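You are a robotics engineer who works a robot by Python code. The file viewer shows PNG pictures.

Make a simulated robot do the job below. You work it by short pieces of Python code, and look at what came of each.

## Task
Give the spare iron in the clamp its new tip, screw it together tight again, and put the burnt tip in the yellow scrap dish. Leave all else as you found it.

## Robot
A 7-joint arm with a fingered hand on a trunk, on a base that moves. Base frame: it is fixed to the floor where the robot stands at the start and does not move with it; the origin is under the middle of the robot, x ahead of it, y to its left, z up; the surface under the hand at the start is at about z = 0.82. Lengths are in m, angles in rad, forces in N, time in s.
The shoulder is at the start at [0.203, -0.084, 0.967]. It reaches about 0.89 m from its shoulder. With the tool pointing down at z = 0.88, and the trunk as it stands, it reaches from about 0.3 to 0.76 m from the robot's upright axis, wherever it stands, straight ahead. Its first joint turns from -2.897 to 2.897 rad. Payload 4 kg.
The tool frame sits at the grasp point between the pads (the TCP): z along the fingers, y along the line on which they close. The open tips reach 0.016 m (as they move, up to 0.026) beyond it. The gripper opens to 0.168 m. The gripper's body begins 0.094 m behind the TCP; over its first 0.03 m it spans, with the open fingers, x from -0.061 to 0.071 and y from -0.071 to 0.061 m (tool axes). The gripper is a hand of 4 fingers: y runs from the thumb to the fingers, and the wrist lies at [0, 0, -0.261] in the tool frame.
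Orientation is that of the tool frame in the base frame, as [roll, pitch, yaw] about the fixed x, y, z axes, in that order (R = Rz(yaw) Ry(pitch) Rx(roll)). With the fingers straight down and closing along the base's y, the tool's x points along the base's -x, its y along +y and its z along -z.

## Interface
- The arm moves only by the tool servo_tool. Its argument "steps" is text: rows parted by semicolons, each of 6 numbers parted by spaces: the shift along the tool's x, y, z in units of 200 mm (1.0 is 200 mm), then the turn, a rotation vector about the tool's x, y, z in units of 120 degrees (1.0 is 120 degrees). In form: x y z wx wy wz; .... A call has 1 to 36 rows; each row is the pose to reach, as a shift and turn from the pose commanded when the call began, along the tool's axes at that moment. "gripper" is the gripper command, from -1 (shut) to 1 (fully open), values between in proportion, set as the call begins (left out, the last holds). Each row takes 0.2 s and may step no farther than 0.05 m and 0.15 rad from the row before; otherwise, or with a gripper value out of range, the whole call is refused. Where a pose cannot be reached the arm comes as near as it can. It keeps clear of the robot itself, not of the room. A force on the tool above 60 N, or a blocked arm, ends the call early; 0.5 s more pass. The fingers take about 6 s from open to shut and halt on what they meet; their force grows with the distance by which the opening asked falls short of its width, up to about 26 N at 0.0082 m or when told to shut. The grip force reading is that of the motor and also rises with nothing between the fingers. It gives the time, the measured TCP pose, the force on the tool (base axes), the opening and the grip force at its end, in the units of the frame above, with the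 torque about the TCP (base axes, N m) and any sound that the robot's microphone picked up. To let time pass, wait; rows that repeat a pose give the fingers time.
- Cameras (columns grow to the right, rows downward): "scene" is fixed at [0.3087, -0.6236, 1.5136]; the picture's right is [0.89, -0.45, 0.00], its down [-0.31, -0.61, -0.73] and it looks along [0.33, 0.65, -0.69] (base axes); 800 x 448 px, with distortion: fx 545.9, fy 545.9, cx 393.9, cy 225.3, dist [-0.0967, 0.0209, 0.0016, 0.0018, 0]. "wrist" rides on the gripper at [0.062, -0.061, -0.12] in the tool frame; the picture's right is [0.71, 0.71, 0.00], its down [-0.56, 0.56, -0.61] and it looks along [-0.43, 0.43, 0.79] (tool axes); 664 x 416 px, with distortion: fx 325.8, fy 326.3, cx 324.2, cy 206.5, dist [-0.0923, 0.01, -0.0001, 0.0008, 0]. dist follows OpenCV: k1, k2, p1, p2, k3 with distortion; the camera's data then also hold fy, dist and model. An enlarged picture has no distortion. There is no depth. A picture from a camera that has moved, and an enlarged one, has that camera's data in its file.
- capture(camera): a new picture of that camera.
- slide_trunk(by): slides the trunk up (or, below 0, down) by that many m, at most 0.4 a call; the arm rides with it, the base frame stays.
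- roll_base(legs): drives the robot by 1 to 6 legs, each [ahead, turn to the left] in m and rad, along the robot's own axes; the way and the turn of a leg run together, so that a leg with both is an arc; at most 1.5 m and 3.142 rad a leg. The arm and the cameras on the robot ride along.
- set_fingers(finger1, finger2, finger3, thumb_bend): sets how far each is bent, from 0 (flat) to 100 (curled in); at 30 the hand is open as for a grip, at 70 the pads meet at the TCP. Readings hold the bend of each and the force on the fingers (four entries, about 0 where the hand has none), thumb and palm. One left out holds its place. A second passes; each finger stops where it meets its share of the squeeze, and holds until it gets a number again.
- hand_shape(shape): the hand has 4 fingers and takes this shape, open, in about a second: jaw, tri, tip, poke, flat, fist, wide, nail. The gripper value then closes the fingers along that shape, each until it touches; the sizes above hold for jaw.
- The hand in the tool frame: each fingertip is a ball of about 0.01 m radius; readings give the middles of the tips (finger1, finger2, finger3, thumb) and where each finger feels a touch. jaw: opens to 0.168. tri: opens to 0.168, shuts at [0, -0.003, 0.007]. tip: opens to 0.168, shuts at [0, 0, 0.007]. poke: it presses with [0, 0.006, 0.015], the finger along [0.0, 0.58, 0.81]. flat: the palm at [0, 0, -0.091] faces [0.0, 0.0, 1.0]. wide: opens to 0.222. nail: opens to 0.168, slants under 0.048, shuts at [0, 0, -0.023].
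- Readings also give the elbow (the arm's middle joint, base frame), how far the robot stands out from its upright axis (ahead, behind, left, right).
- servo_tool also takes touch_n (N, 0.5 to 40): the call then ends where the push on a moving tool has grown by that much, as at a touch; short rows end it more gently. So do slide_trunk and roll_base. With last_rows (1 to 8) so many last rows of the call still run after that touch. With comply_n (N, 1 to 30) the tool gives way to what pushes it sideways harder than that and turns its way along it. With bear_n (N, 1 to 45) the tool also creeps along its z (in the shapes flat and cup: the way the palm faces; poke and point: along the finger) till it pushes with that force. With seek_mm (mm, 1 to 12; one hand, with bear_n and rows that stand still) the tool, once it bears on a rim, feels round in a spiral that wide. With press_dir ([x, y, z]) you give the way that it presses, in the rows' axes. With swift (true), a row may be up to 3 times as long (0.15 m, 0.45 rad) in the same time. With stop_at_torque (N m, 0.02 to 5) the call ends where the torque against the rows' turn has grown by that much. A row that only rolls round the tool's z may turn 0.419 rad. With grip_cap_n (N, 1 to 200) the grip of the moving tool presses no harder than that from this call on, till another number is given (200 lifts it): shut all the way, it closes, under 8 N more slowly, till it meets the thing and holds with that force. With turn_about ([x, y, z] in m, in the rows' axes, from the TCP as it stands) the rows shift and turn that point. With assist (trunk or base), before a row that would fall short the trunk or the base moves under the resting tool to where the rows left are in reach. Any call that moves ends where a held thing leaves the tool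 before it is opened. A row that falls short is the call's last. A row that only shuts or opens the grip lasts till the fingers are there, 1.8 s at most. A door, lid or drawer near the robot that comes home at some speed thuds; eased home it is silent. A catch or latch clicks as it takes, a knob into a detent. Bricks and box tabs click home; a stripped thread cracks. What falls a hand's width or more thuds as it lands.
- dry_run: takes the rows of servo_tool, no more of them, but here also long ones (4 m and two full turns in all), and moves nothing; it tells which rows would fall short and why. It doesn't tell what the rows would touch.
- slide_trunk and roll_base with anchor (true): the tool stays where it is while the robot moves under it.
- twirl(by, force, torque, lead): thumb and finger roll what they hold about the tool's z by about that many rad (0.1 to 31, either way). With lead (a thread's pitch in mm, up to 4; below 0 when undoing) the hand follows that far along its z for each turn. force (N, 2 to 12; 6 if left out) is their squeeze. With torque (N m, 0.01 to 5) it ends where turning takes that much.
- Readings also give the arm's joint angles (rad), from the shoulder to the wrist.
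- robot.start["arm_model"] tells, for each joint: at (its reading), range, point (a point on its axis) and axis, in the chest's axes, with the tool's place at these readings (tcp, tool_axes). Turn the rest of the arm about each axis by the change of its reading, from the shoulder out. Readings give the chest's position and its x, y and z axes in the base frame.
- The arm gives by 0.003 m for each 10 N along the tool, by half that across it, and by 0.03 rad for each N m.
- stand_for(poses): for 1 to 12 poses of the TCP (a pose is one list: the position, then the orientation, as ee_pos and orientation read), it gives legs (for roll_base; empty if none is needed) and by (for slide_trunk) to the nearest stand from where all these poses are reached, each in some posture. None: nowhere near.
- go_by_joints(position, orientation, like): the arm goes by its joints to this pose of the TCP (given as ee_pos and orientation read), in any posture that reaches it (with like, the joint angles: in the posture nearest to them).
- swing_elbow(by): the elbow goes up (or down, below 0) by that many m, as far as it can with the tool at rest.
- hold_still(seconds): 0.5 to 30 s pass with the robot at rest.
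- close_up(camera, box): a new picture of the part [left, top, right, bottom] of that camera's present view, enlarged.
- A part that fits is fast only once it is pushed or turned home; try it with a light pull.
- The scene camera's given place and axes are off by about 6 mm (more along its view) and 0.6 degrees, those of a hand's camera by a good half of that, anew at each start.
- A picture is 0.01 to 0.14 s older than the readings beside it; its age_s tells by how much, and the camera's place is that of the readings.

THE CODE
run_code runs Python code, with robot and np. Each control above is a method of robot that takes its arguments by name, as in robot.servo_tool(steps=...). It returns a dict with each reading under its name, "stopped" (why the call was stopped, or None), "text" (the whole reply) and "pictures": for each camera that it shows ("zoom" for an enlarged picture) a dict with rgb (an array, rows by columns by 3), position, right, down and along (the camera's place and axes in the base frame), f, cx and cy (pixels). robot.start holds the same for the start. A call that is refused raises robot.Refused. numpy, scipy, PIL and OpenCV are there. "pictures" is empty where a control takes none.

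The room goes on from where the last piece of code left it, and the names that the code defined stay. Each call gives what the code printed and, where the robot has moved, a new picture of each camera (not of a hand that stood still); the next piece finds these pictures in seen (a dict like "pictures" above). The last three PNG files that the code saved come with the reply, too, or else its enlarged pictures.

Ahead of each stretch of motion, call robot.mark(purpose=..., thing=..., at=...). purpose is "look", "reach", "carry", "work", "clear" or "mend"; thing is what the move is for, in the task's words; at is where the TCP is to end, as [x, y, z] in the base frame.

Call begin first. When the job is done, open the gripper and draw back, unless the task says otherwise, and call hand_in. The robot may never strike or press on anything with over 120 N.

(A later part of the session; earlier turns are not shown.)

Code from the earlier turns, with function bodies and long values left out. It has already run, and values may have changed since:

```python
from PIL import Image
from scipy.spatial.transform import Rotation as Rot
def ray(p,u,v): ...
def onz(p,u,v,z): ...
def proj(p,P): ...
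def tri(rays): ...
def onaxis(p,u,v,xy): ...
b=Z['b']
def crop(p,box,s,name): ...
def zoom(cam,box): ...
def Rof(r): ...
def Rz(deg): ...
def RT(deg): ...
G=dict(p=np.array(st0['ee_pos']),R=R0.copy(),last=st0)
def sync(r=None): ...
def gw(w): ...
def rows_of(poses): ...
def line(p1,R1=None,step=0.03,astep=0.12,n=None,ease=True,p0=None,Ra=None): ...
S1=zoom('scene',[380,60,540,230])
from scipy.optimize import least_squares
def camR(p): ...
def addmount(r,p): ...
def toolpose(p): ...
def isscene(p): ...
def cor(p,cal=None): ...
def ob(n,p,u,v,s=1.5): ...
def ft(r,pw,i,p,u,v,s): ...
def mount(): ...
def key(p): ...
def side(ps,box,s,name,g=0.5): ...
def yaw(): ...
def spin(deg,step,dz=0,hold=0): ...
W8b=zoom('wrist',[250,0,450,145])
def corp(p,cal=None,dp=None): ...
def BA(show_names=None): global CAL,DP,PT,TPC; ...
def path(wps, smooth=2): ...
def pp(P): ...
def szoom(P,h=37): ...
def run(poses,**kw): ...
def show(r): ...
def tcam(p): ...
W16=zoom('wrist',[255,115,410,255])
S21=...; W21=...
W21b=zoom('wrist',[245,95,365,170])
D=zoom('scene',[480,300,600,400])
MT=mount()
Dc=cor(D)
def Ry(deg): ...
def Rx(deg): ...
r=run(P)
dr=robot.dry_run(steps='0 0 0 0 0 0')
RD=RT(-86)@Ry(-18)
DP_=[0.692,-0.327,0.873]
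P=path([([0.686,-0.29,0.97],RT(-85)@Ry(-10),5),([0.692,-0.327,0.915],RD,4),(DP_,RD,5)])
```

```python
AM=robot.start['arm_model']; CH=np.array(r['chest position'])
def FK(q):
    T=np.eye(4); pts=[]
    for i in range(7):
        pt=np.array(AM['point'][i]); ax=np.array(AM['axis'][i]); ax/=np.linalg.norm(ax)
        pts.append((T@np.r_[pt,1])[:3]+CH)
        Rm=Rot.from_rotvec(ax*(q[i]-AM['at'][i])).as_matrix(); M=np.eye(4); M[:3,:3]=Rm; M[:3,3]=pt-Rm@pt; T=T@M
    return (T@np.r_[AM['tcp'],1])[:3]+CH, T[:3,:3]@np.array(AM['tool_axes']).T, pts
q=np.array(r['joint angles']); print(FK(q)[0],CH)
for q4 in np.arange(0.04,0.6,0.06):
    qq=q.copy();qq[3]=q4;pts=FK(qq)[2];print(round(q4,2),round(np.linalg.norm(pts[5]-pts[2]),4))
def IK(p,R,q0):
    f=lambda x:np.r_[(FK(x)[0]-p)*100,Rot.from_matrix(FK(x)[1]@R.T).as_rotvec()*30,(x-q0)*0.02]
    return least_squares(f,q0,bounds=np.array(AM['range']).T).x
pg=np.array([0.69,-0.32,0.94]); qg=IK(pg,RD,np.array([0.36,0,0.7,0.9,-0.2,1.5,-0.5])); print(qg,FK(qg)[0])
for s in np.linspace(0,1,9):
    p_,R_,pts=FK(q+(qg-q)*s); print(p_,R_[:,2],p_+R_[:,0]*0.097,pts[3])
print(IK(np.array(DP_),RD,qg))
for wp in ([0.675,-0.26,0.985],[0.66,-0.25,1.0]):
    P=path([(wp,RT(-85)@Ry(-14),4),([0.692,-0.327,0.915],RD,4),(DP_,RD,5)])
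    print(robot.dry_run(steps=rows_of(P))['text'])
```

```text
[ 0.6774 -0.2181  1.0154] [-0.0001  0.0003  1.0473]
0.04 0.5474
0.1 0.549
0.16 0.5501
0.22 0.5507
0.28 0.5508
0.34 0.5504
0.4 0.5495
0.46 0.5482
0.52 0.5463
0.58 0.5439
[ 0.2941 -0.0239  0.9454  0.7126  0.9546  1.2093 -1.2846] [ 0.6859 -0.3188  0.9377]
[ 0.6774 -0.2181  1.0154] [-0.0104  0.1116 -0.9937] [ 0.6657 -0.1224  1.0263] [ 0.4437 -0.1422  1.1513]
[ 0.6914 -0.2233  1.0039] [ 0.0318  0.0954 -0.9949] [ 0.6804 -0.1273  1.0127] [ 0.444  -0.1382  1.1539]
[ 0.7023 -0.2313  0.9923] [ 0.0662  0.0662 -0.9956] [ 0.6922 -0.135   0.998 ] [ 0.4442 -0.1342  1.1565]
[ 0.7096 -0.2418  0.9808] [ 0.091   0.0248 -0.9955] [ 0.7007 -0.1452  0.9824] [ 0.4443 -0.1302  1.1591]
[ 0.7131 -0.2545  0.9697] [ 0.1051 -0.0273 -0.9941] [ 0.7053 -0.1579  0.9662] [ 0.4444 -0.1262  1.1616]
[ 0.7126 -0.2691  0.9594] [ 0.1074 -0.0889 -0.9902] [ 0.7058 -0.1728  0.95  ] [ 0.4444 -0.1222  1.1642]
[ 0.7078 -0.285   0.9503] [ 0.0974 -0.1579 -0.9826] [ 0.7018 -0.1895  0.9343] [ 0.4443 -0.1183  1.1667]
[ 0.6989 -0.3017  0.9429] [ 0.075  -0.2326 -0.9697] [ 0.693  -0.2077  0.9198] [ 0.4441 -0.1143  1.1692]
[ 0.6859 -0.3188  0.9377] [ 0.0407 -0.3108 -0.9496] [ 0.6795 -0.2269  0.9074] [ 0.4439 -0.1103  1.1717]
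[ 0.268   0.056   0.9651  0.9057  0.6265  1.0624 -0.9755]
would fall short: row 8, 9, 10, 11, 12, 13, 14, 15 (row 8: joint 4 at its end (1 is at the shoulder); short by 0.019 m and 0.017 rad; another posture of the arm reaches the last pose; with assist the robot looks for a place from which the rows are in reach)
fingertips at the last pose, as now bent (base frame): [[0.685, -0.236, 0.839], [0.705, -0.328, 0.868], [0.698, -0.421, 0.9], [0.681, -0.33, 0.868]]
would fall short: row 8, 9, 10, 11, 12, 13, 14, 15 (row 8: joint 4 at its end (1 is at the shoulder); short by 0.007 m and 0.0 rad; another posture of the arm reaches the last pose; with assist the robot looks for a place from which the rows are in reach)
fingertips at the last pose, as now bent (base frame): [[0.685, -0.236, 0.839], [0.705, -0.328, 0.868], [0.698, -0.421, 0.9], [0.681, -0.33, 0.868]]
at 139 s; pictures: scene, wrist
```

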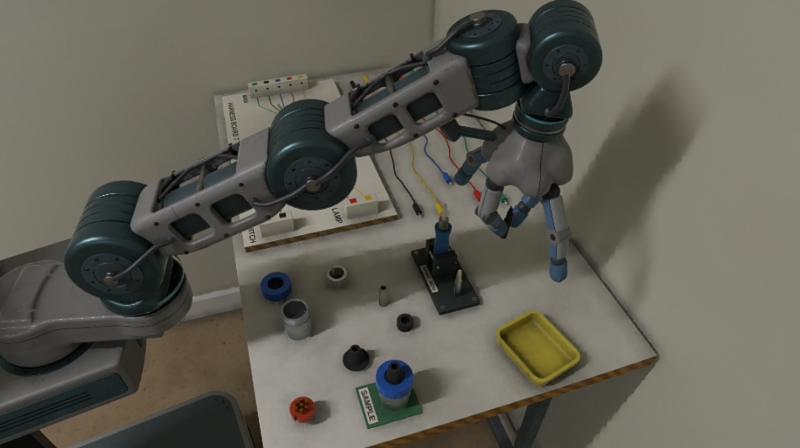

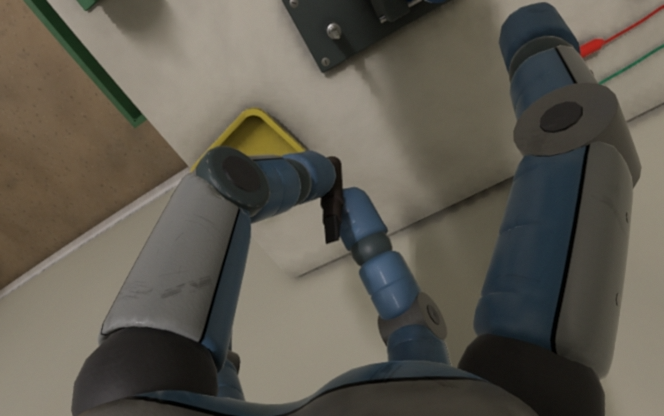

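```python
RD=RT(-33)@Ry(-18); print(RD[:,2],RD[:,0])
DP_=np.array([0.705,-0.321,0.873])
pg=np.array([0.70,-0.315,0.95]); qg=IK(pg,RD,np.array([0.3,0.15,0.55,1.2,0,1.3,-1.3])); print(qg,FK(qg)[0])
for s in np.linspace(0,1,9):
    p_,R_,pts=FK(q+(qg-q)*s); print(p_,R_[:,2],p_+R_[:,0]*0.097,p_+R_@MT[0])
print(IK(DP_,RD,qg), DP_+RD@[0.097,0,0.005],DP_+RD@[0.124,0,-0.012],DP_+RD@[0,0,0.032])
```

```text
[ 0.2592 -0.1683 -0.9511] [-0.7976  0.518  -0.309 ]
[ 0.3224  0.1539  0.6297  1.2055  0.0564  0.9929 -1.523 ] [ 0.7   -0.315  0.95 ]
[ 0.6774 -0.2181  1.0154] [-0.0104  0.1116 -0.9937] [ 0.6657 -0.1224  1.0263] [ 0.6103 -0.177   1.1413]
[ 0.6854 -0.2372  1.0074] [ 0.0167  0.0619 -0.9979] [ 0.6639 -0.1428  1.0129] [ 0.6098 -0.1971  1.1287]
[ 0.6918 -0.2547  0.9993] [ 0.0452  0.0155 -0.9989] [ 0.6605 -0.1629  0.9993] [ 0.6082 -0.217   1.116 ]
[ 0.6966 -0.2704  0.9911] [ 0.0756 -0.0267 -0.9968] [ 0.6558 -0.1826  0.9856] [ 0.6058 -0.2364  1.1035]
[ 0.7    -0.284   0.9829] [ 0.1081 -0.0645 -0.992 ] [ 0.6501 -0.2015  0.9721] [ 0.6027 -0.255   1.0912]
[ 0.702  -0.2954  0.9746] [ 0.1427 -0.0976 -0.9849] [ 0.6437 -0.2195  0.9586] [ 0.5991 -0.2723  1.079 ]
[ 0.7026 -0.3044  0.9663] [ 0.1795 -0.1259 -0.9757] [ 0.6369 -0.2361  0.9454] [ 0.595  -0.288   1.0672]
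[ 0.702  -0.3109  0.9581] [ 0.2184 -0.1494 -0.9644] [ 0.6298 -0.2513  0.9325] [ 0.5905 -0.302   1.0557]
[ 0.7   -0.315  0.95 ] [ 0.2592 -0.1683 -0.9511] [ 0.6226 -0.2648  0.92  ] [ 0.5856 -0.3137  1.0446]
[ 0.32    0.166   0.7438  1.2873  0.0397  0.7971 -1.5136] [ 0.6289 -0.2716  0.8383] [ 0.603  -0.2548  0.8461] [ 0.7133 -0.3264  0.8426]
at 139 s; pictures: none, as the robot has not moved
```

```python
def ok(P):
    t=robot.dry_run(steps=rows_of(P))['text']
    if not t.startswith('every row'): print(t); return False
    return True
robot.mark(purpose="carry",thing="burnt tip",at=DP_.tolist())
r=robot.go_by_joints(position=pg.tolist(),orientation=Rot.from_matrix(RD).as_euler('xyz').tolist(),like=qg.tolist()); show(r)
G['p']=pg.copy();G['R']=RD
P=line(DP_,n=8)
if not r['stopped'] and np.linalg.norm(np.array(r['ee_pos'])-pg)<0.004 and ok(P):
    r=run(P)
D1=zoom('scene',[460,280,610,400])
```

```text
Traceback (most recent call last):
  File "code41", line 7, in <module>
    r=robot.go_by_joints(position=pg.tolist(),orientation=Rot.from_matrix(RD).as_euler('xyz').tolist(),like=qg.tolist()); show(r)
Refused: it found no way there; nothing moved
at 139 s; pictures: scene, wrist
```

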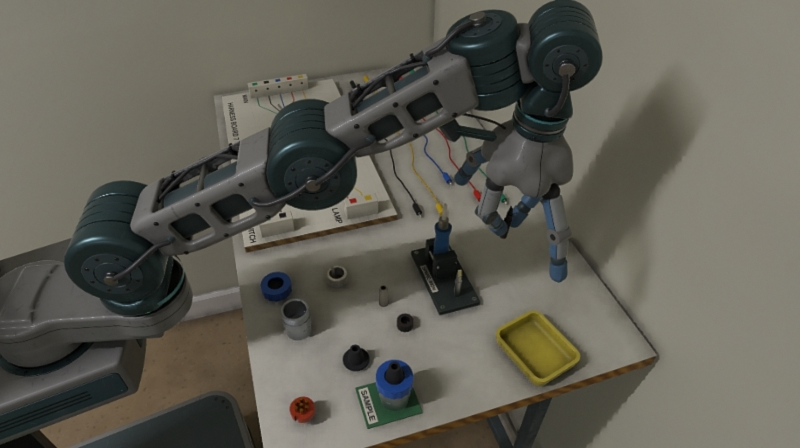

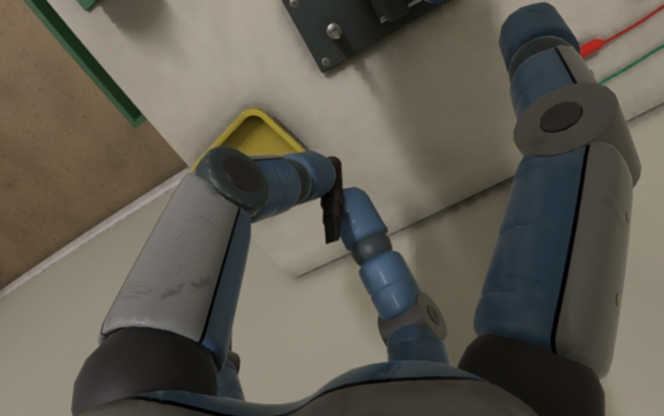

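```python
cands={}
cands['joint']=[(FK(q+(qg-q)*s)[0],Rot.from_matrix(FK(q+(qg-q)*s)[1]).as_matrix()) for s in np.linspace(0,1,15)[1:]]
cands['line']=line(pg,RD,n=12)
cands['lean']=path([([0.68,-0.24,1.005],RT(-70)@Ry(-5)@Rx(-8),4),(pg,RD,7)],smooth=0)
cands['down']=path([([0.675,-0.23,0.995],RT(-75),2),(pg,RD,8)],smooth=0)
cands['back']=path([([0.665,-0.215,1.015],RT(-80),1),(pg,RD,9)],smooth=0)
cands['up']=path([([0.675,-0.225,1.025],RT(-80),1),(pg,RD,9)],smooth=0)
for k,P in cands.items():
    print(k,robot.dry_run(steps=rows_of(P+line(DP_,n=6,p0=pg,Ra=RD)))['text'].split('\n')[0])
```

```text
joint every row is in reach
line every row is in reach
lean every row is in reach
down every row is in reach
back every row is in reach
up would fall short: row 11 (row 11: joint 4 at its end (1 is at the shoulder); short by 0.005 m and 0.035 rad; another posture of the arm reaches the last pose; with assist the robot looks for a place from which the rows are in reach)
at 139 s; pictures: scene, wrist
```

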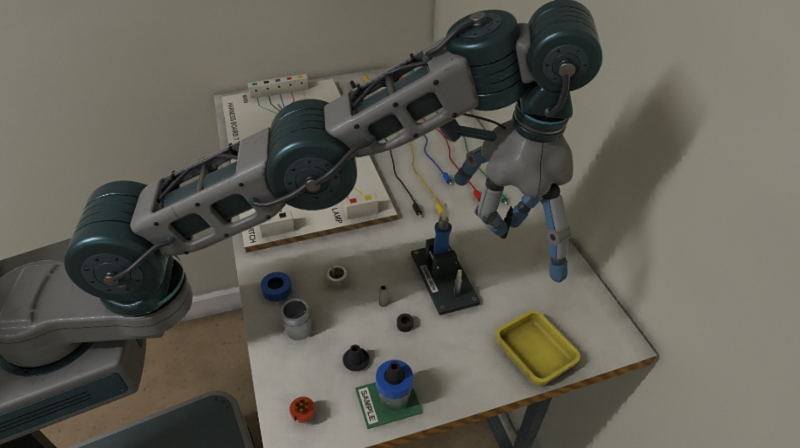

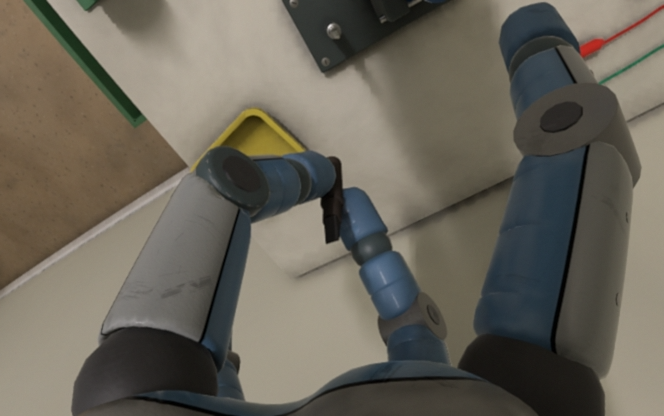

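```python
r=run(cands['joint'])
P=line(DP_,RD,n=8)
if not r['stopped'] and np.linalg.norm(np.array(r['ee_pos'])-pg)<0.004 and ok(P):
    r=run(P)
D1=zoom('scene',[460,280,610,400])
```

```text
{'stopped': None, 'clock': 142.0, 'ee_pos': [0.6988, -0.3152, 0.95], 'orientation': [-3.133, 0.322, 2.564], 'wrist_force': [0.0, -0.6, -0.2], 'moment': [0.0, 0.01, 0.03], 'width': 0.0033, 'grip_force': 7.4, 'finger forces': [0.1, 7.1, 0.1, 0.0, 7.1, 0.0], 'fingertips': [[0.0972, 0.0003, 0.0056], [0.0002, 0.0131, 0.0064], [-0.0977, 0.0007, 0.0058], [0.0007, -0.0111, 0.0076]], 'touch': [None, [0.0005, 0.0061, 0.0069], None, [0.0006, -0.0038, 0.0071]], 'joint angles': [0.319, 0.148, 0.616, 1.229, 0.073, 0.976, -1.527], "joints allow a turn about the tool's z of": [4.538, -1.396]}
{'stopped': None, 'clock': 144.0, 'ee_pos': [0.706, -0.3212, 0.8731], 'orientation': [-3.136, 0.321, 2.564], 'wrist_force': [0.4, 0.4, -0.7], 'moment': [0.04, 0.0, -0.02], 'width': 0.0033, 'grip_force': 7.2, 'finger forces': [0.1, 7.2, 0.1, 0.1, 7.1, 0.0], 'fingertips': [[0.0972, 0.0003, 0.0056], [0.0002, 0.0131, 0.0064], [-0.0977, 0.0007, 0.0058], [0.0007, -0.0111, 0.0076]], 'touch': [None, [-0.0002, 0.0067, 0.007], None, [0.0001, -0.0037, 0.0078]], 'joint angles': [0.323, 0.154, 0.735, 1.299, 0.054, 0.787, -1.513], "joints allow a turn about the tool's z of": [4.538, -1.571]}
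at 144 s; pictures: scene, wrist, 135_zoom.png
```

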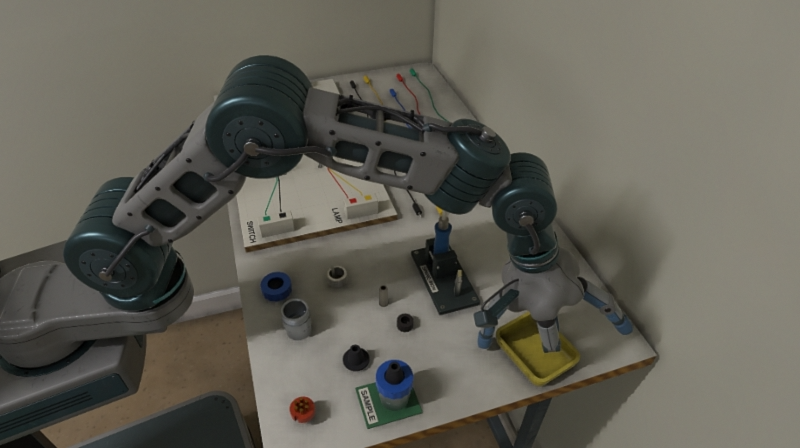

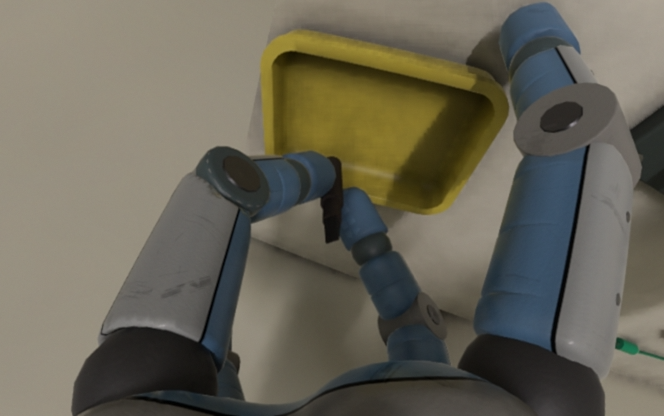

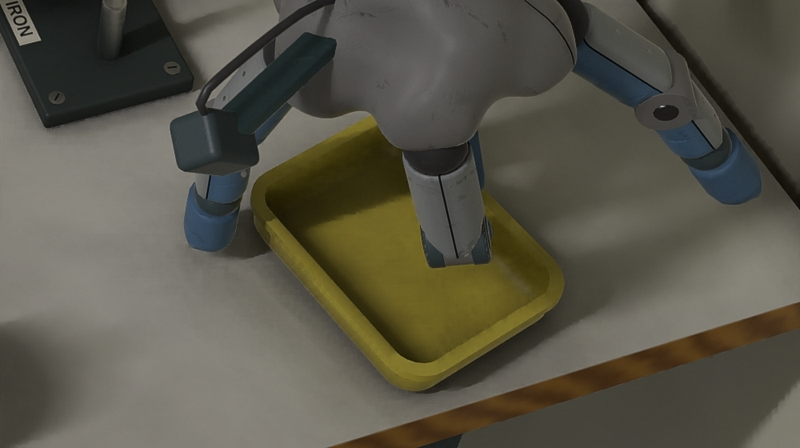

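```python
robot.mark(purpose="clear",thing="burnt tip",at=(G['p']+[0,0,-0.002]).tolist())
r=run([(G['p']+[0,0,-0.002],G['R'])]*3,gripper=gw(0.028))
D2=zoom('scene',[460,280,610,400])
```

```text
{'stopped': None, 'clock': 145.1, 'ee_pos': [0.7045, -0.3204, 0.8726], 'orientation': [-3.136, 0.321, 2.564], 'wrist_force': [0.1, 0.5, 0.2], 'mean force': [0.27, 0.19, -0.3], 'moment': [-0.02, -0.04, 0.0], 'width': 0.0274, 'grip_force': 0.1, 'finger forces': [0.0, 0.1, 0.1, 0.0, 0.0, 0.0], 'fingertips': [[0.118, -0.0001, -0.0063], [-0.0003, 0.0238, 0.0071], [-0.1163, 0.0002, -0.007], [0.0001, -0.0246, 0.0069]], 'joint angles': [0.323, 0.154, 0.738, 1.302, 0.054, 0.782, -1.513], "joints allow a turn about the tool's z of": [4.538, -1.571]}
at 145 s; pictures: scene, wrist, 138_zoom.png
```

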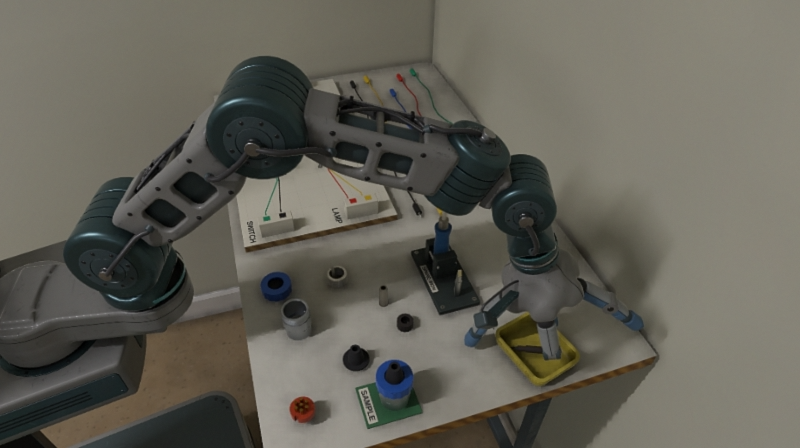

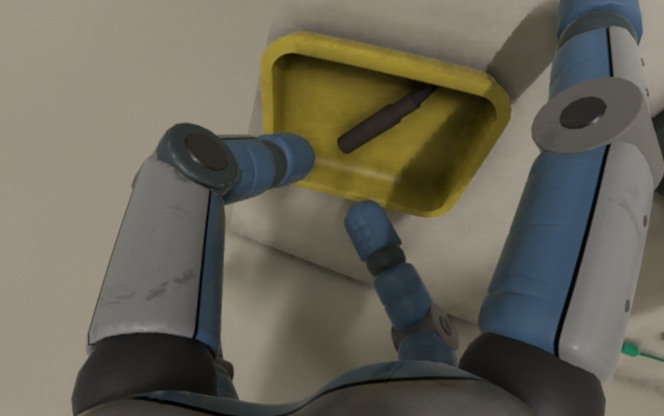

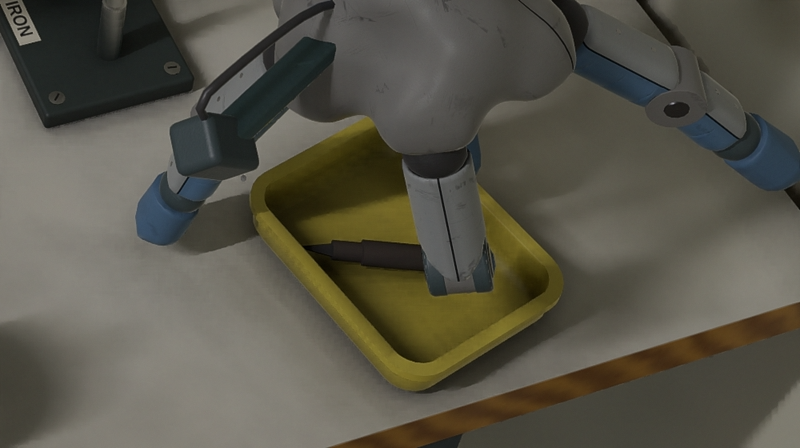

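```python
bc=cor(b); NT=np.array([0.6436,-0.1691])
c1=onz(bc,282,203,.830); c2=onz(bc,406,172,.830); print(c1,c2)
t1=onaxis(bc,292,99,c1[:2])[0]; t2=onaxis(bc,412,67,c2[:2])[0]; print(t1,t2)
b1=tri([ray(bc,304,141),ray(corp(W8b),383,268)]); b2=tri([ray(bc,407,116),ray(corp(W8b),275,206)]); print(b1,b2)
print(S1['f'], 223/S1['f']*((np.array([.651,-.108,1.16])-S1['position'])@S1['along'])/2)
for th in(-51,-58,-63):
    print(th,[RT(th).T@(np.array(x)-[*NT,0.864]) for x in(t1,t2,b1[0],b2[0],PT['ht'])])
```

```text
[ 0.629  -0.1259  0.83  ] [ 0.6655 -0.1317  0.83  ]
[ 0.6295 -0.1263  0.8725] [ 0.6642 -0.1307  0.8725]
(array([ 0.6311, -0.1315,  0.86  ]), [0.0001469407683369353, 0.00014694076833689836]) (array([ 0.6602, -0.1363,  0.8603]), [3.533753758979787e-05, 3.533753758986974e-05])
1415.3 0.05434601544548861
-51 [array([ 0.0422,  0.016 , -0.0085]), array([ 0.0169,  0.0401, -0.0085]), array([0.0371, 0.0139, 0.004 ]), array([0.015 , 0.0335, 0.0037]), array([ 0.046 ,  0.0458, -0.1057])]
-58 [array([ 0.0438,  0.0107, -0.0085]), array([ 0.0216,  0.0378, -0.0085]), array([0.0385, 0.0093, 0.004 ]), array([0.019 , 0.0315, 0.0037]), array([ 0.0513,  0.0398, -0.1057])]
-63 [array([ 0.0446,  0.0069, -0.0085]), array([ 0.0249,  0.0357, -0.0085]), array([0.0392, 0.0059, 0.004 ]), array([0.0217, 0.0297, 0.0037]), array([ 0.0545,  0.0352, -0.1057])]
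at 145 s; pictures: none, as the robot has not moved
```

```python
robot.mark(purpose="reach",thing="new tip",at=[*NT,0.8645])
P=path([([0.69,-0.305,0.925],RT(-40)@Ry(-11),4),([0.648,-0.215,0.93],RT(-57)@Ry(-2),5),([*NT,0.922],RT(-60),4),([*NT,0.90],RT(-60),3)])
if ok(P):
    r=run(P,gripper=gw(0.022))
    W22=zoom('wrist',[255,115,410,255]); addmount(r,W22); print(toolpose(W22)[0],toolpose(W22)[1][:,2])
    S22=szoom([*NT,0.875])
```

```text
{'stopped': None, 'clock': 149.0, 'ee_pos': [0.6423, -0.1673, 0.8982], 'orientation': [-3.138, 0.003, 2.098], 'wrist_force': [0.8, 0.3, 0.6], 'moment': [0.01, 0.02, -0.04], 'width': 0.0221, 'grip_force': 0.0, 'finger forces': [0.0, 0.0, 0.1, 0.0, 0.0, 0.0], 'fingertips': [[0.1233, 0.0003, -0.0127], [-0.0011, 0.0195, 0.0074], [-0.1238, 0.0006, -0.0129], [-0.0002, -0.0209, 0.0072]], 'joint angles': [0.148, 0.178, 0.553, 1.463, 0.009, 1.126, -0.86], "joints allow a turn about the tool's z of": [4.014, -2.269]}
[ 0.6429 -0.1674  0.8996] [-0.0003 -0.0047 -1.    ]
at 149 s; pictures: scene, wrist, 142_zoom.png, 143_zoom.png
```

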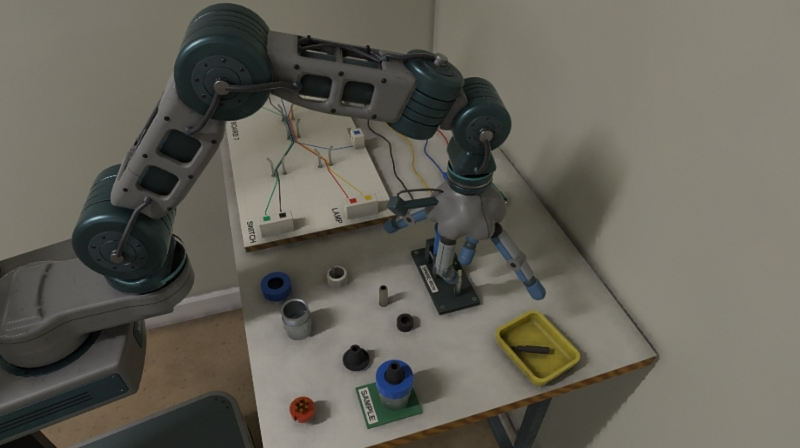

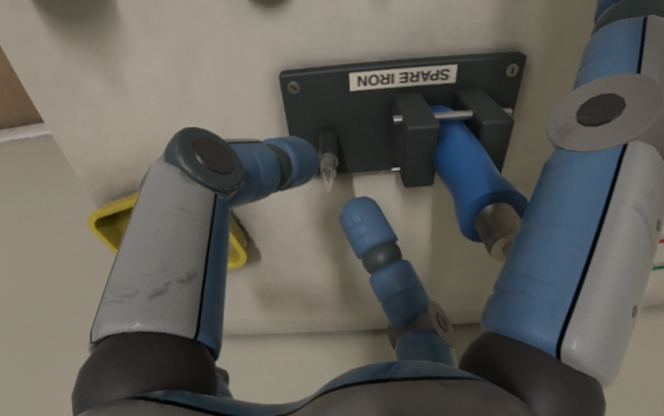

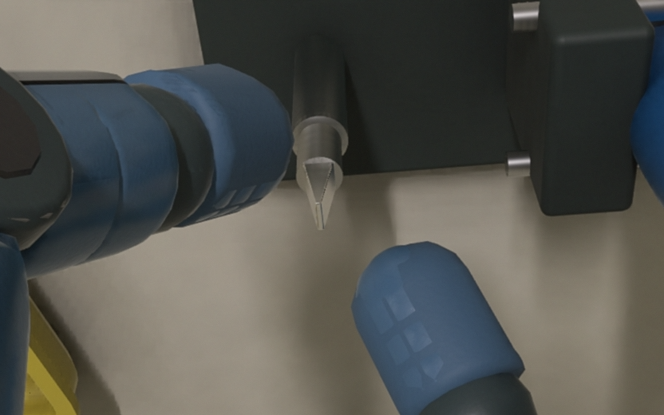

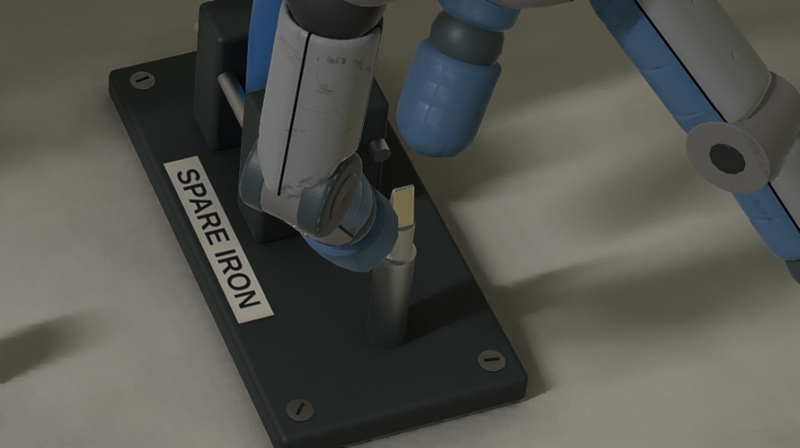

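```python
print('held burnt',onz(tcam(W21),331.5,291,-0.0025),'held sleeve',onz(tcam(W16),327.5,284,-0.006))
zt=0.8993
print(onz(tcam(W22),320,137,zt-0.8642),onz(tcam(W22),319.5,216,zt-0.8883))
def locate(pw,obs,r,sz=0.0004):
    # hand pose from known marks, with the readings as prior
    tp,tR=toolpose(pw); p0=(tp+np.array(r['ee_pos']))/2; R0_=Rot.from_matrix([tR,Rof(r)]).mean().as_matrix()
    def f(x):
        Rn=Rot.from_rotvec(x[3:]).as_matrix()@R0_
        return np.r_[np.concatenate([(proj(tcam(p),Rn.T@(PT[n]-p0-x[:3]))-[u,v])/1.5 for n,p,u,v in obs]),x[:3]/0.0005,x[3:]/0.0015]
    so=least_squares(f,np.zeros(6),x_scale=0.001); print('res',np.round(so.fun,1))
    return p0+so.x[:3],Rot.from_rotvec(so.x[3:]).as_matrix()@R0_
wv=seen['wrist']
tp,tR=locate(W22,[('nsh',W22,320,137),('ntop',W22,319.5,216),('s2',wv,293.5,88),('s1',wv,511.5,71)],r); print(tp,tR[:,2],G['p'])
```

```text
held burnt [ 0.0011  0.0009 -0.0025] held sleeve [-0.0002  0.0012 -0.006 ]
[-0.0002 -0.0002  0.0351] [-0.0007  0.0001  0.011 ]
res [-0.7  1.6 -0.4  0.1  0.2 -0.9  1.1 -0.9  1.  -1.8  1.6  0.  -0.   0.1]
[ 0.6431 -0.1683  0.8997] [-0.0009 -0.0045 -1.    ] [ 0.6436 -0.1691  0.9   ]
at 149 s; pictures: none, as the robot has not moved
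```

```python
p=G['p']+[-0.0005,-0.0014,0]; p[2]=0.8645
r=run(line(p,n=8,ease=False),touch_n=3)
W23=zoom('wrist',[255,115,410,255]); addmount(r,W23); print(toolpose(W23)[0],toolpose(W23)[1][:,2])
S23=szoom([*NT,0.875])
```

```text
{'stopped': None, 'clock': 151.0, 'ee_pos': [0.6426, -0.1706, 0.8657], 'orientation': [-3.14, 0.002, 2.098], 'wrist_force': [0.3, 0.1, 0.5], 'moment': [-0.03, -0.05, 0.02], 'width': 0.0221, 'grip_force': 0.0, 'finger forces': [0.0, 0.0, 0.0, 0.0, 0.0, 0.0], 'fingertips': [[0.1233, 0.0003, -0.0127], [-0.0011, 0.0195, 0.0074], [-0.1238, 0.0006, -0.0129], [-0.0002, -0.0209, 0.0072]], 'joint angles': [0.15, 0.182, 0.607, 1.503, 0.007, 1.03, -0.864], "joints allow a turn about the tool's z of": [4.014, -2.269]}
[ 0.6435 -0.1705  0.8657] [-0.0011 -0.004  -1.    ]
at 151 s; pictures: scene, wrist, 146_zoom.png, 147_zoom.png
```

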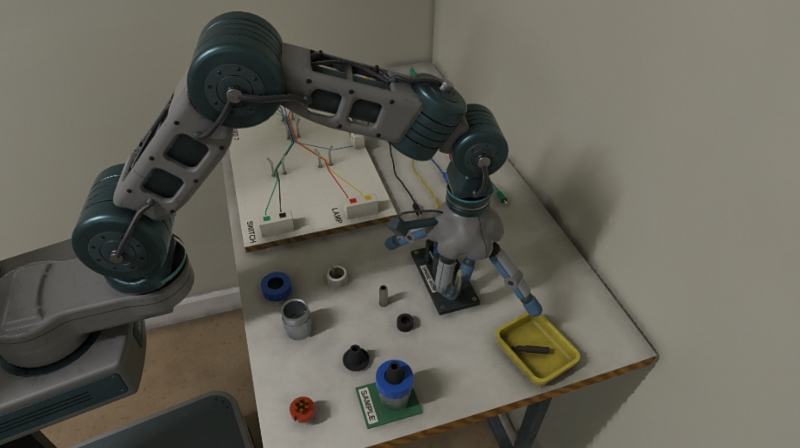

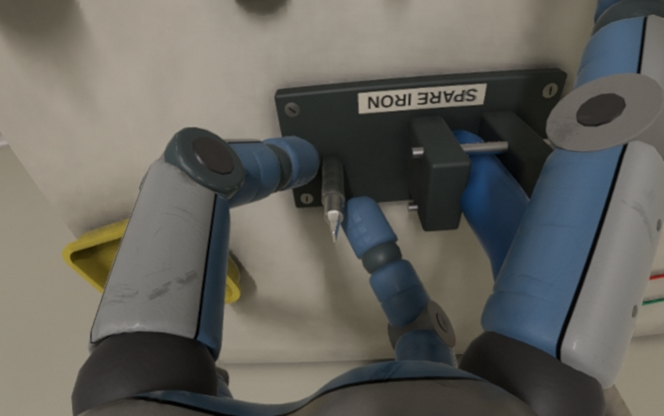

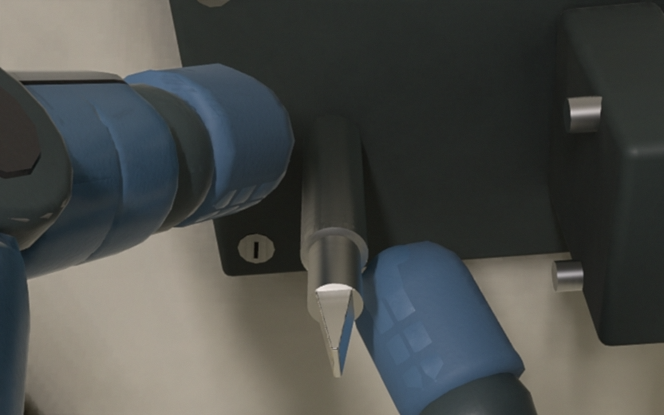

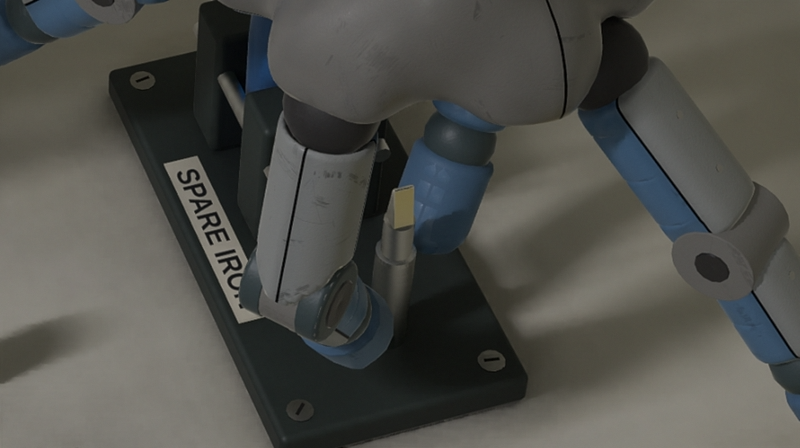

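```python
print(onz(tcam(W23),334.5,254,0.8652-0.8642))
p=G['p']+[0.0001,0.0006,-0.0003]
r=run([(p,G['R'])]*6,gripper=-1,grip_cap_n=7)
W24=zoom('wrist',[255,115,410,255]); addmount(r,W24)
if r['finger forces'][1]>3 and r['finger forces'][4]>3:
    robot.mark(purpose="carry",thing="new tip",at=[0.650,-0.105,0.9725])
    r=run(line(p+[0,0,0.04],n=8))
    W25=zoom('wrist',[255,115,410,255]); addmount(r,W25); print(G['p'],toolpose(W25)[0],toolpose(W25)[1][:,2])
    S25=szoom([*NT,0.875])
```

```text
[0.0008 0.0018 0.001 ]
{'stopped': None, 'clock': 153.5, 'ee_pos': [0.6439, -0.1699, 0.8649], 'orientation': [-3.14, 0.003, 2.097], 'wrist_force': [-0.7, 0.1, -0.3], 'mean force': [-0.13, 0.0, 0.1], 'moment': [0.01, 0.02, -0.02], 'width': 0.007, 'grip_force': 7.1, 'finger forces': [0.0, 6.6, 0.0, 0.1, 6.6, 0.0], 'fingertips': [[0.0977, -0.0007, 0.0047], [0.0005, 0.013, 0.0059], [-0.1, 0.0001, 0.0033], [0.0002, -0.0112, 0.0061]], 'touch': [None, [0.0005, 0.0049, 0.0059], None, [-0.0007, -0.0038, 0.0061]], 'joint angles': [0.15, 0.18, 0.609, 1.503, 0.007, 1.03, -0.862], "joints allow a turn about the tool's z of": [4.014, -2.269]}
{'stopped': None, 'clock': 155.5, 'ee_pos': [0.6426, -0.1703, 0.9035], 'orientation': [-3.14, 0.004, 2.097], 'wrist_force': [0.6, -0.6, -1.0], 'moment': [0.01, -0.01, 0.03], 'width': 0.007, 'grip_force': 6.9, 'finger forces': [0.1, 6.7, 0.1, 0.1, 6.7, 0.0], 'fingertips': [[0.0977, -0.0007, 0.0047], [0.0005, 0.013, 0.0059], [-0.0971, -0.0003, 0.0047], [0.0002, -0.0112, 0.0061]], 'touch': [None, [0.0006, 0.0055, 0.0055], None, [-0.0021, -0.0045, 0.0059]], 'joint angles': [0.155, 0.171, 0.552, 1.449, 0.009, 1.141, -0.862], "joints allow a turn about the tool's z of": [4.014, -2.269]}
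[ 0.6432 -0.1699  0.9042] [ 0.6443 -0.1698  0.9037] [-0.0002 -0.0025 -1.    ]
at 155 s; pictures: scene, wrist, 150_zoom.png, 152_zoom.png, 153_zoom.png
```

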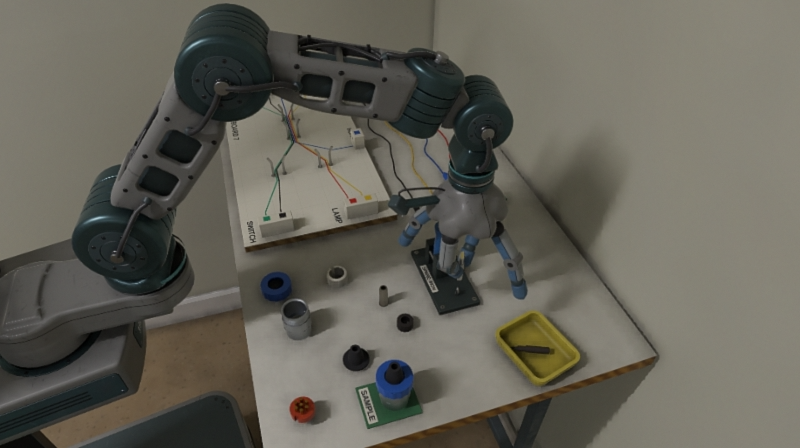

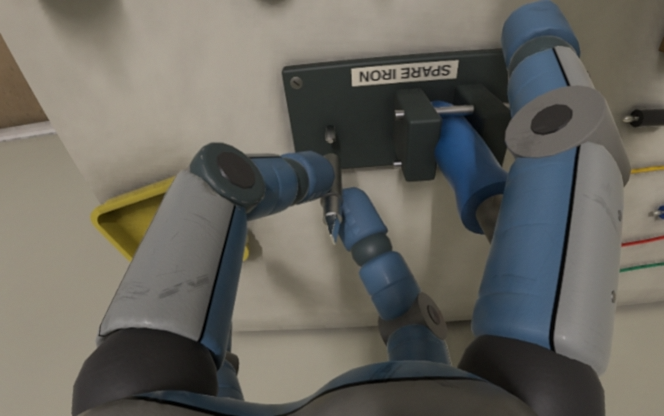

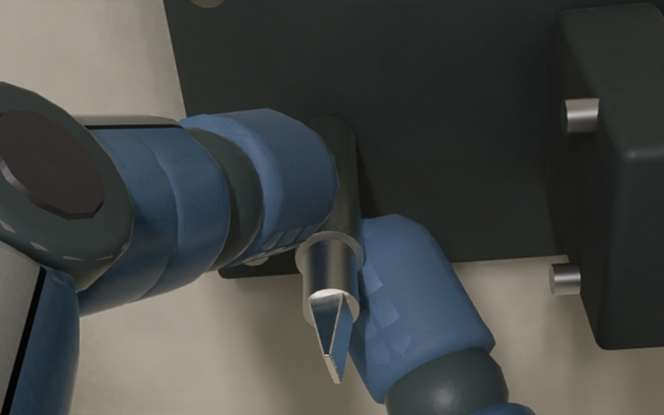

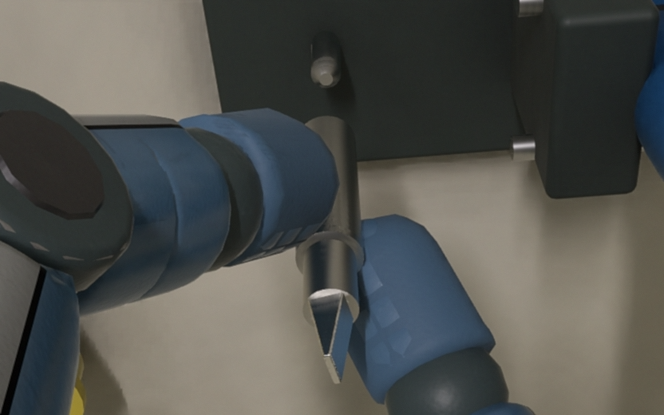

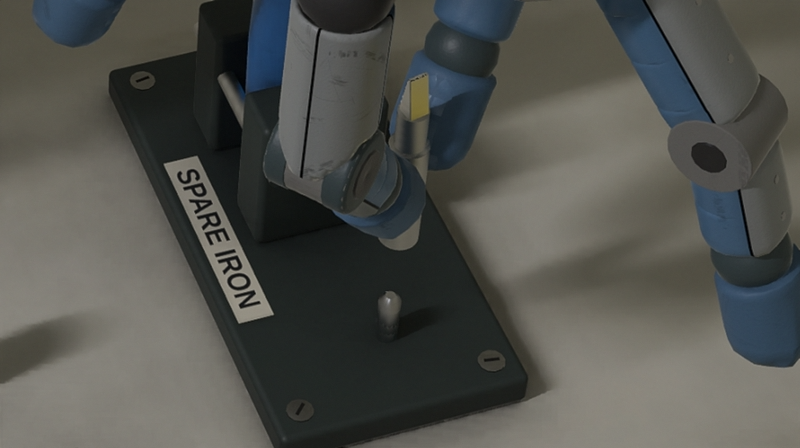

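```python
P=path([([*G['p'][:2],1.018],RT(-62),6),([0.6498,-0.105,1.022],RT(-79),5),([0.6498,-0.105,1.0075],RT(-79),3)])
if ok(P):
    r=run(P)
    W26=zoom('wrist',[255,115,410,255]); addmount(r,W26); print(toolpose(W26)[0],toolpose(W26)[1][:,2])
    W26b=zoom('wrist',[280,110,385,178])
    S26=zoom('scene',[410,160,480,235])
```

```text
{'stopped': None, 'clock': 158.9, 'ee_pos': [0.6486, -0.1031, 1.006], 'orientation': [3.141, 0.006, 1.765], 'wrist_force': [-1.0, 0.0, -0.4], 'moment': [-0.01, 0.02, -0.03], 'width': 0.007, 'grip_force': 6.8, 'finger forces': [0.0, 6.7, 0.0, 0.0, 6.7, 0.0], 'fingertips': [[0.0977, -0.0007, 0.0047], [0.0005, 0.013, 0.0059], [-0.0971, -0.0003, 0.0047], [0.0002, -0.0112, 0.0061]], 'touch': [None, [0.0015, 0.0055, 0.0062], None, [-0.0012, -0.0029, 0.0062]], 'joint angles': [0.003, 0.222, 0.449, 1.244, 0.052, 1.445, -0.473], "joints allow a turn about the tool's z of": [4.363, -2.618]}
[ 0.6498 -0.1038  1.0076] [ 0.0027 -0.007  -1.    ]
at 159 s; pictures: scene, wrist, 157_zoom.png, 158_zoom.png, 159_zoom.png
```

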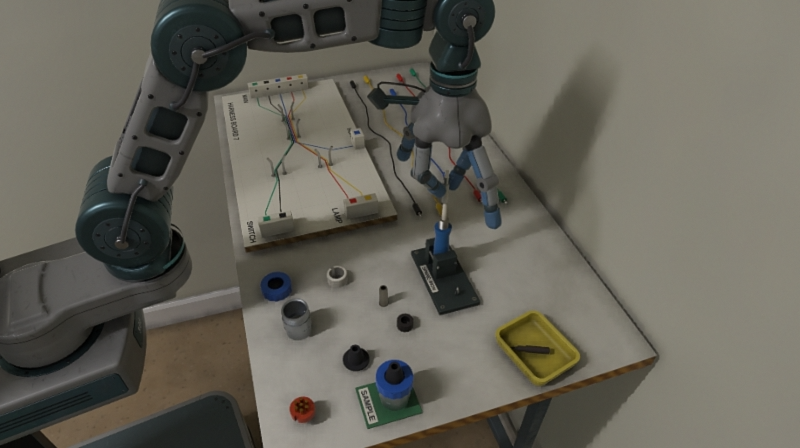

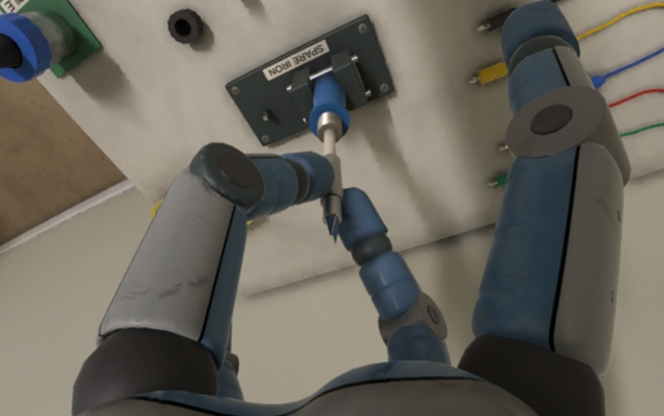

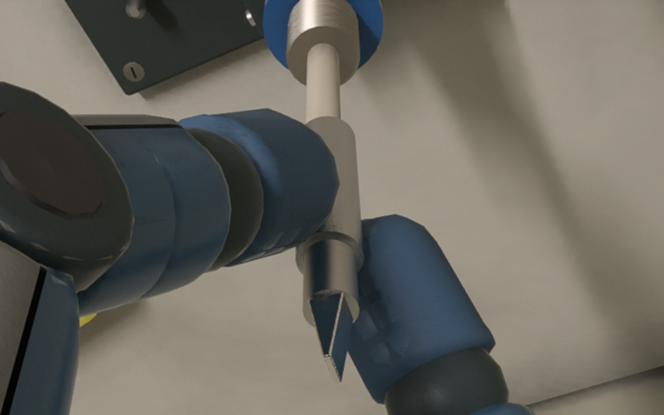

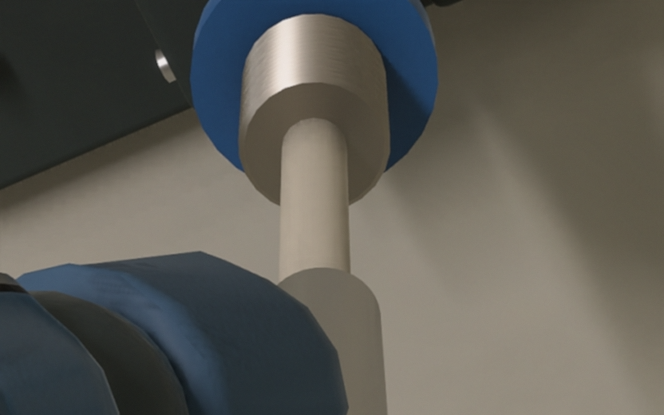

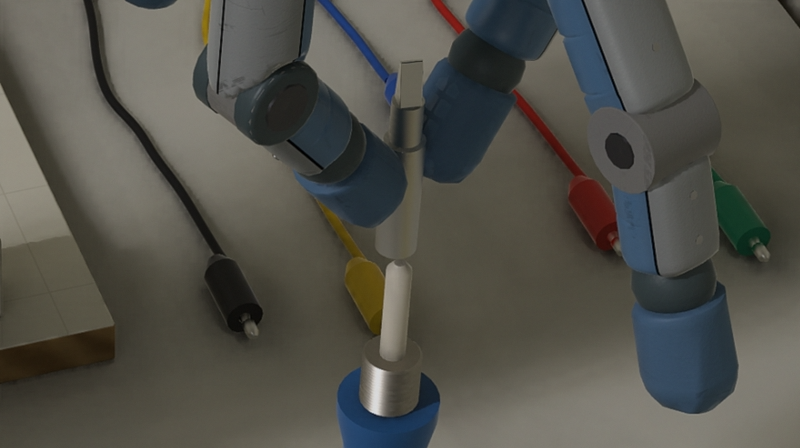

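```python
def wcam(p,tp,tR):
    q=tcam(p); q['position']=tp+tR@q['position']
    for k in('right','down','along'): q[k]=tR@q[k]
    return q
wv=seen['wrist']
tp,tR=locate(W26,[('th',W26b,314.5,145),('s3',W26,133.5,71.5),('s1',wv,362,29),('s2',wv,235,90)],r); print(tp,tR[:,2],G['p'])
bot=tri([ray(cor(S26),396,244.5),ray(wcam(W26b,tp,tR),325.5,313)]); sh=tri([ray(cor(S26),404.5,139),ray(wcam(W26,tp,tR),329.5,258)]); top=tri([ray(cor(S26),412,61),ray(wcam(W26,tp,tR),334,369)])
print(bot,sh,top,PT['ht'],PT['th'],W26b['f'])
crop(S26,(350,40,450,300),4,'a.png')
```

```text
res [-0.4  0.7 -0.2 -0.2  0.8 -0.8  0.4  0.2  0.8 -1.6  0.9 -0.1 -0.1 -0.1]
[ 0.6496 -0.1042  1.0072] [ 0.0024 -0.0066 -1.    ] [ 0.6498 -0.105   1.0075]
(array([ 0.6496, -0.1029,  0.9743]), [7.406600505245901e-05, 7.406600505236452e-05]) (array([ 0.6497, -0.1031,  1.0087]), [0.00012675346827069846, 0.00012675346827101066]) (array([ 0.6501, -0.1028,  1.0324]), [7.595379930534531e-05, 7.59537993052962e-05]) [ 0.6502 -0.1045  0.9697] [ 0.6503 -0.1046  0.9386] 1961.0
at 159 s; pictures: a.png
```

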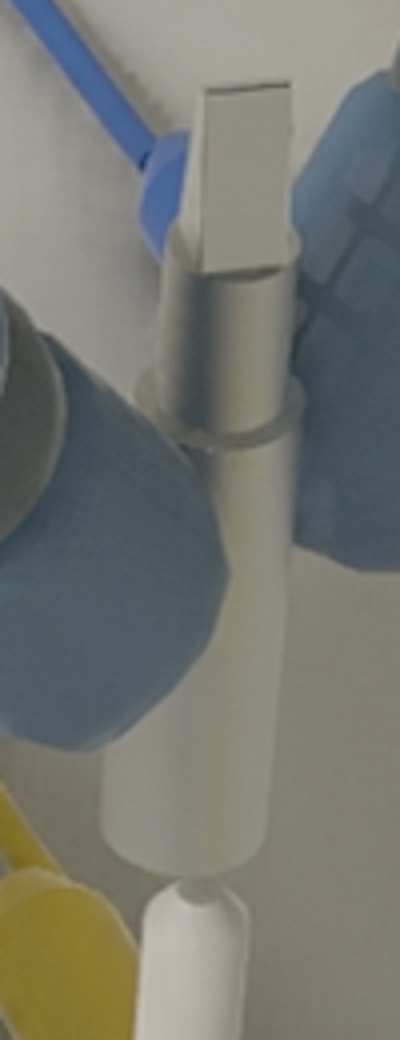

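```python
r=run(line(G['p']+[0.0006,-0.0015,-0.003],n=2))
W27b=zoom('wrist',[280,110,385,178]); addmount(r,W27b)
S27=zoom('scene',[410,160,480,235]); side([S26,S27],(350,140,450,340),4,'a.png',0.7); Image.fromarray(np.asarray(W27b['rgb']).astype(np.uint8)).save('c.png')
```

```text
{'stopped': None, 'clock': 159.7, 'ee_pos': [0.6507, -0.1045, 1.0041], 'orientation': [-3.14, 0.007, 1.768], 'wrist_force': [-0.2, -0.8, -0.3], 'moment': [-0.01, 0.02, 0.0], 'width': 0.007, 'grip_force': 6.8, 'finger forces': [0.1, 6.7, 0.0, 0.0, 6.6, 0.1], 'fingertips': [[0.0977, -0.0007, 0.0047], [0.0005, 0.013, 0.0059], [-0.0971, -0.0003, 0.0047], [0.0002, -0.0112, 0.0061]], 'touch': [None, [0.0023, 0.0047, 0.0068], None, [-0.0008, -0.0037, 0.0062]], 'joint angles': [0.005, 0.223, 0.454, 1.248, 0.049, 1.436, -0.471], "joints allow a turn about the tool's z of": [4.363, -2.618]}
at 160 s; pictures: scene, wrist, a.png, c.png
```

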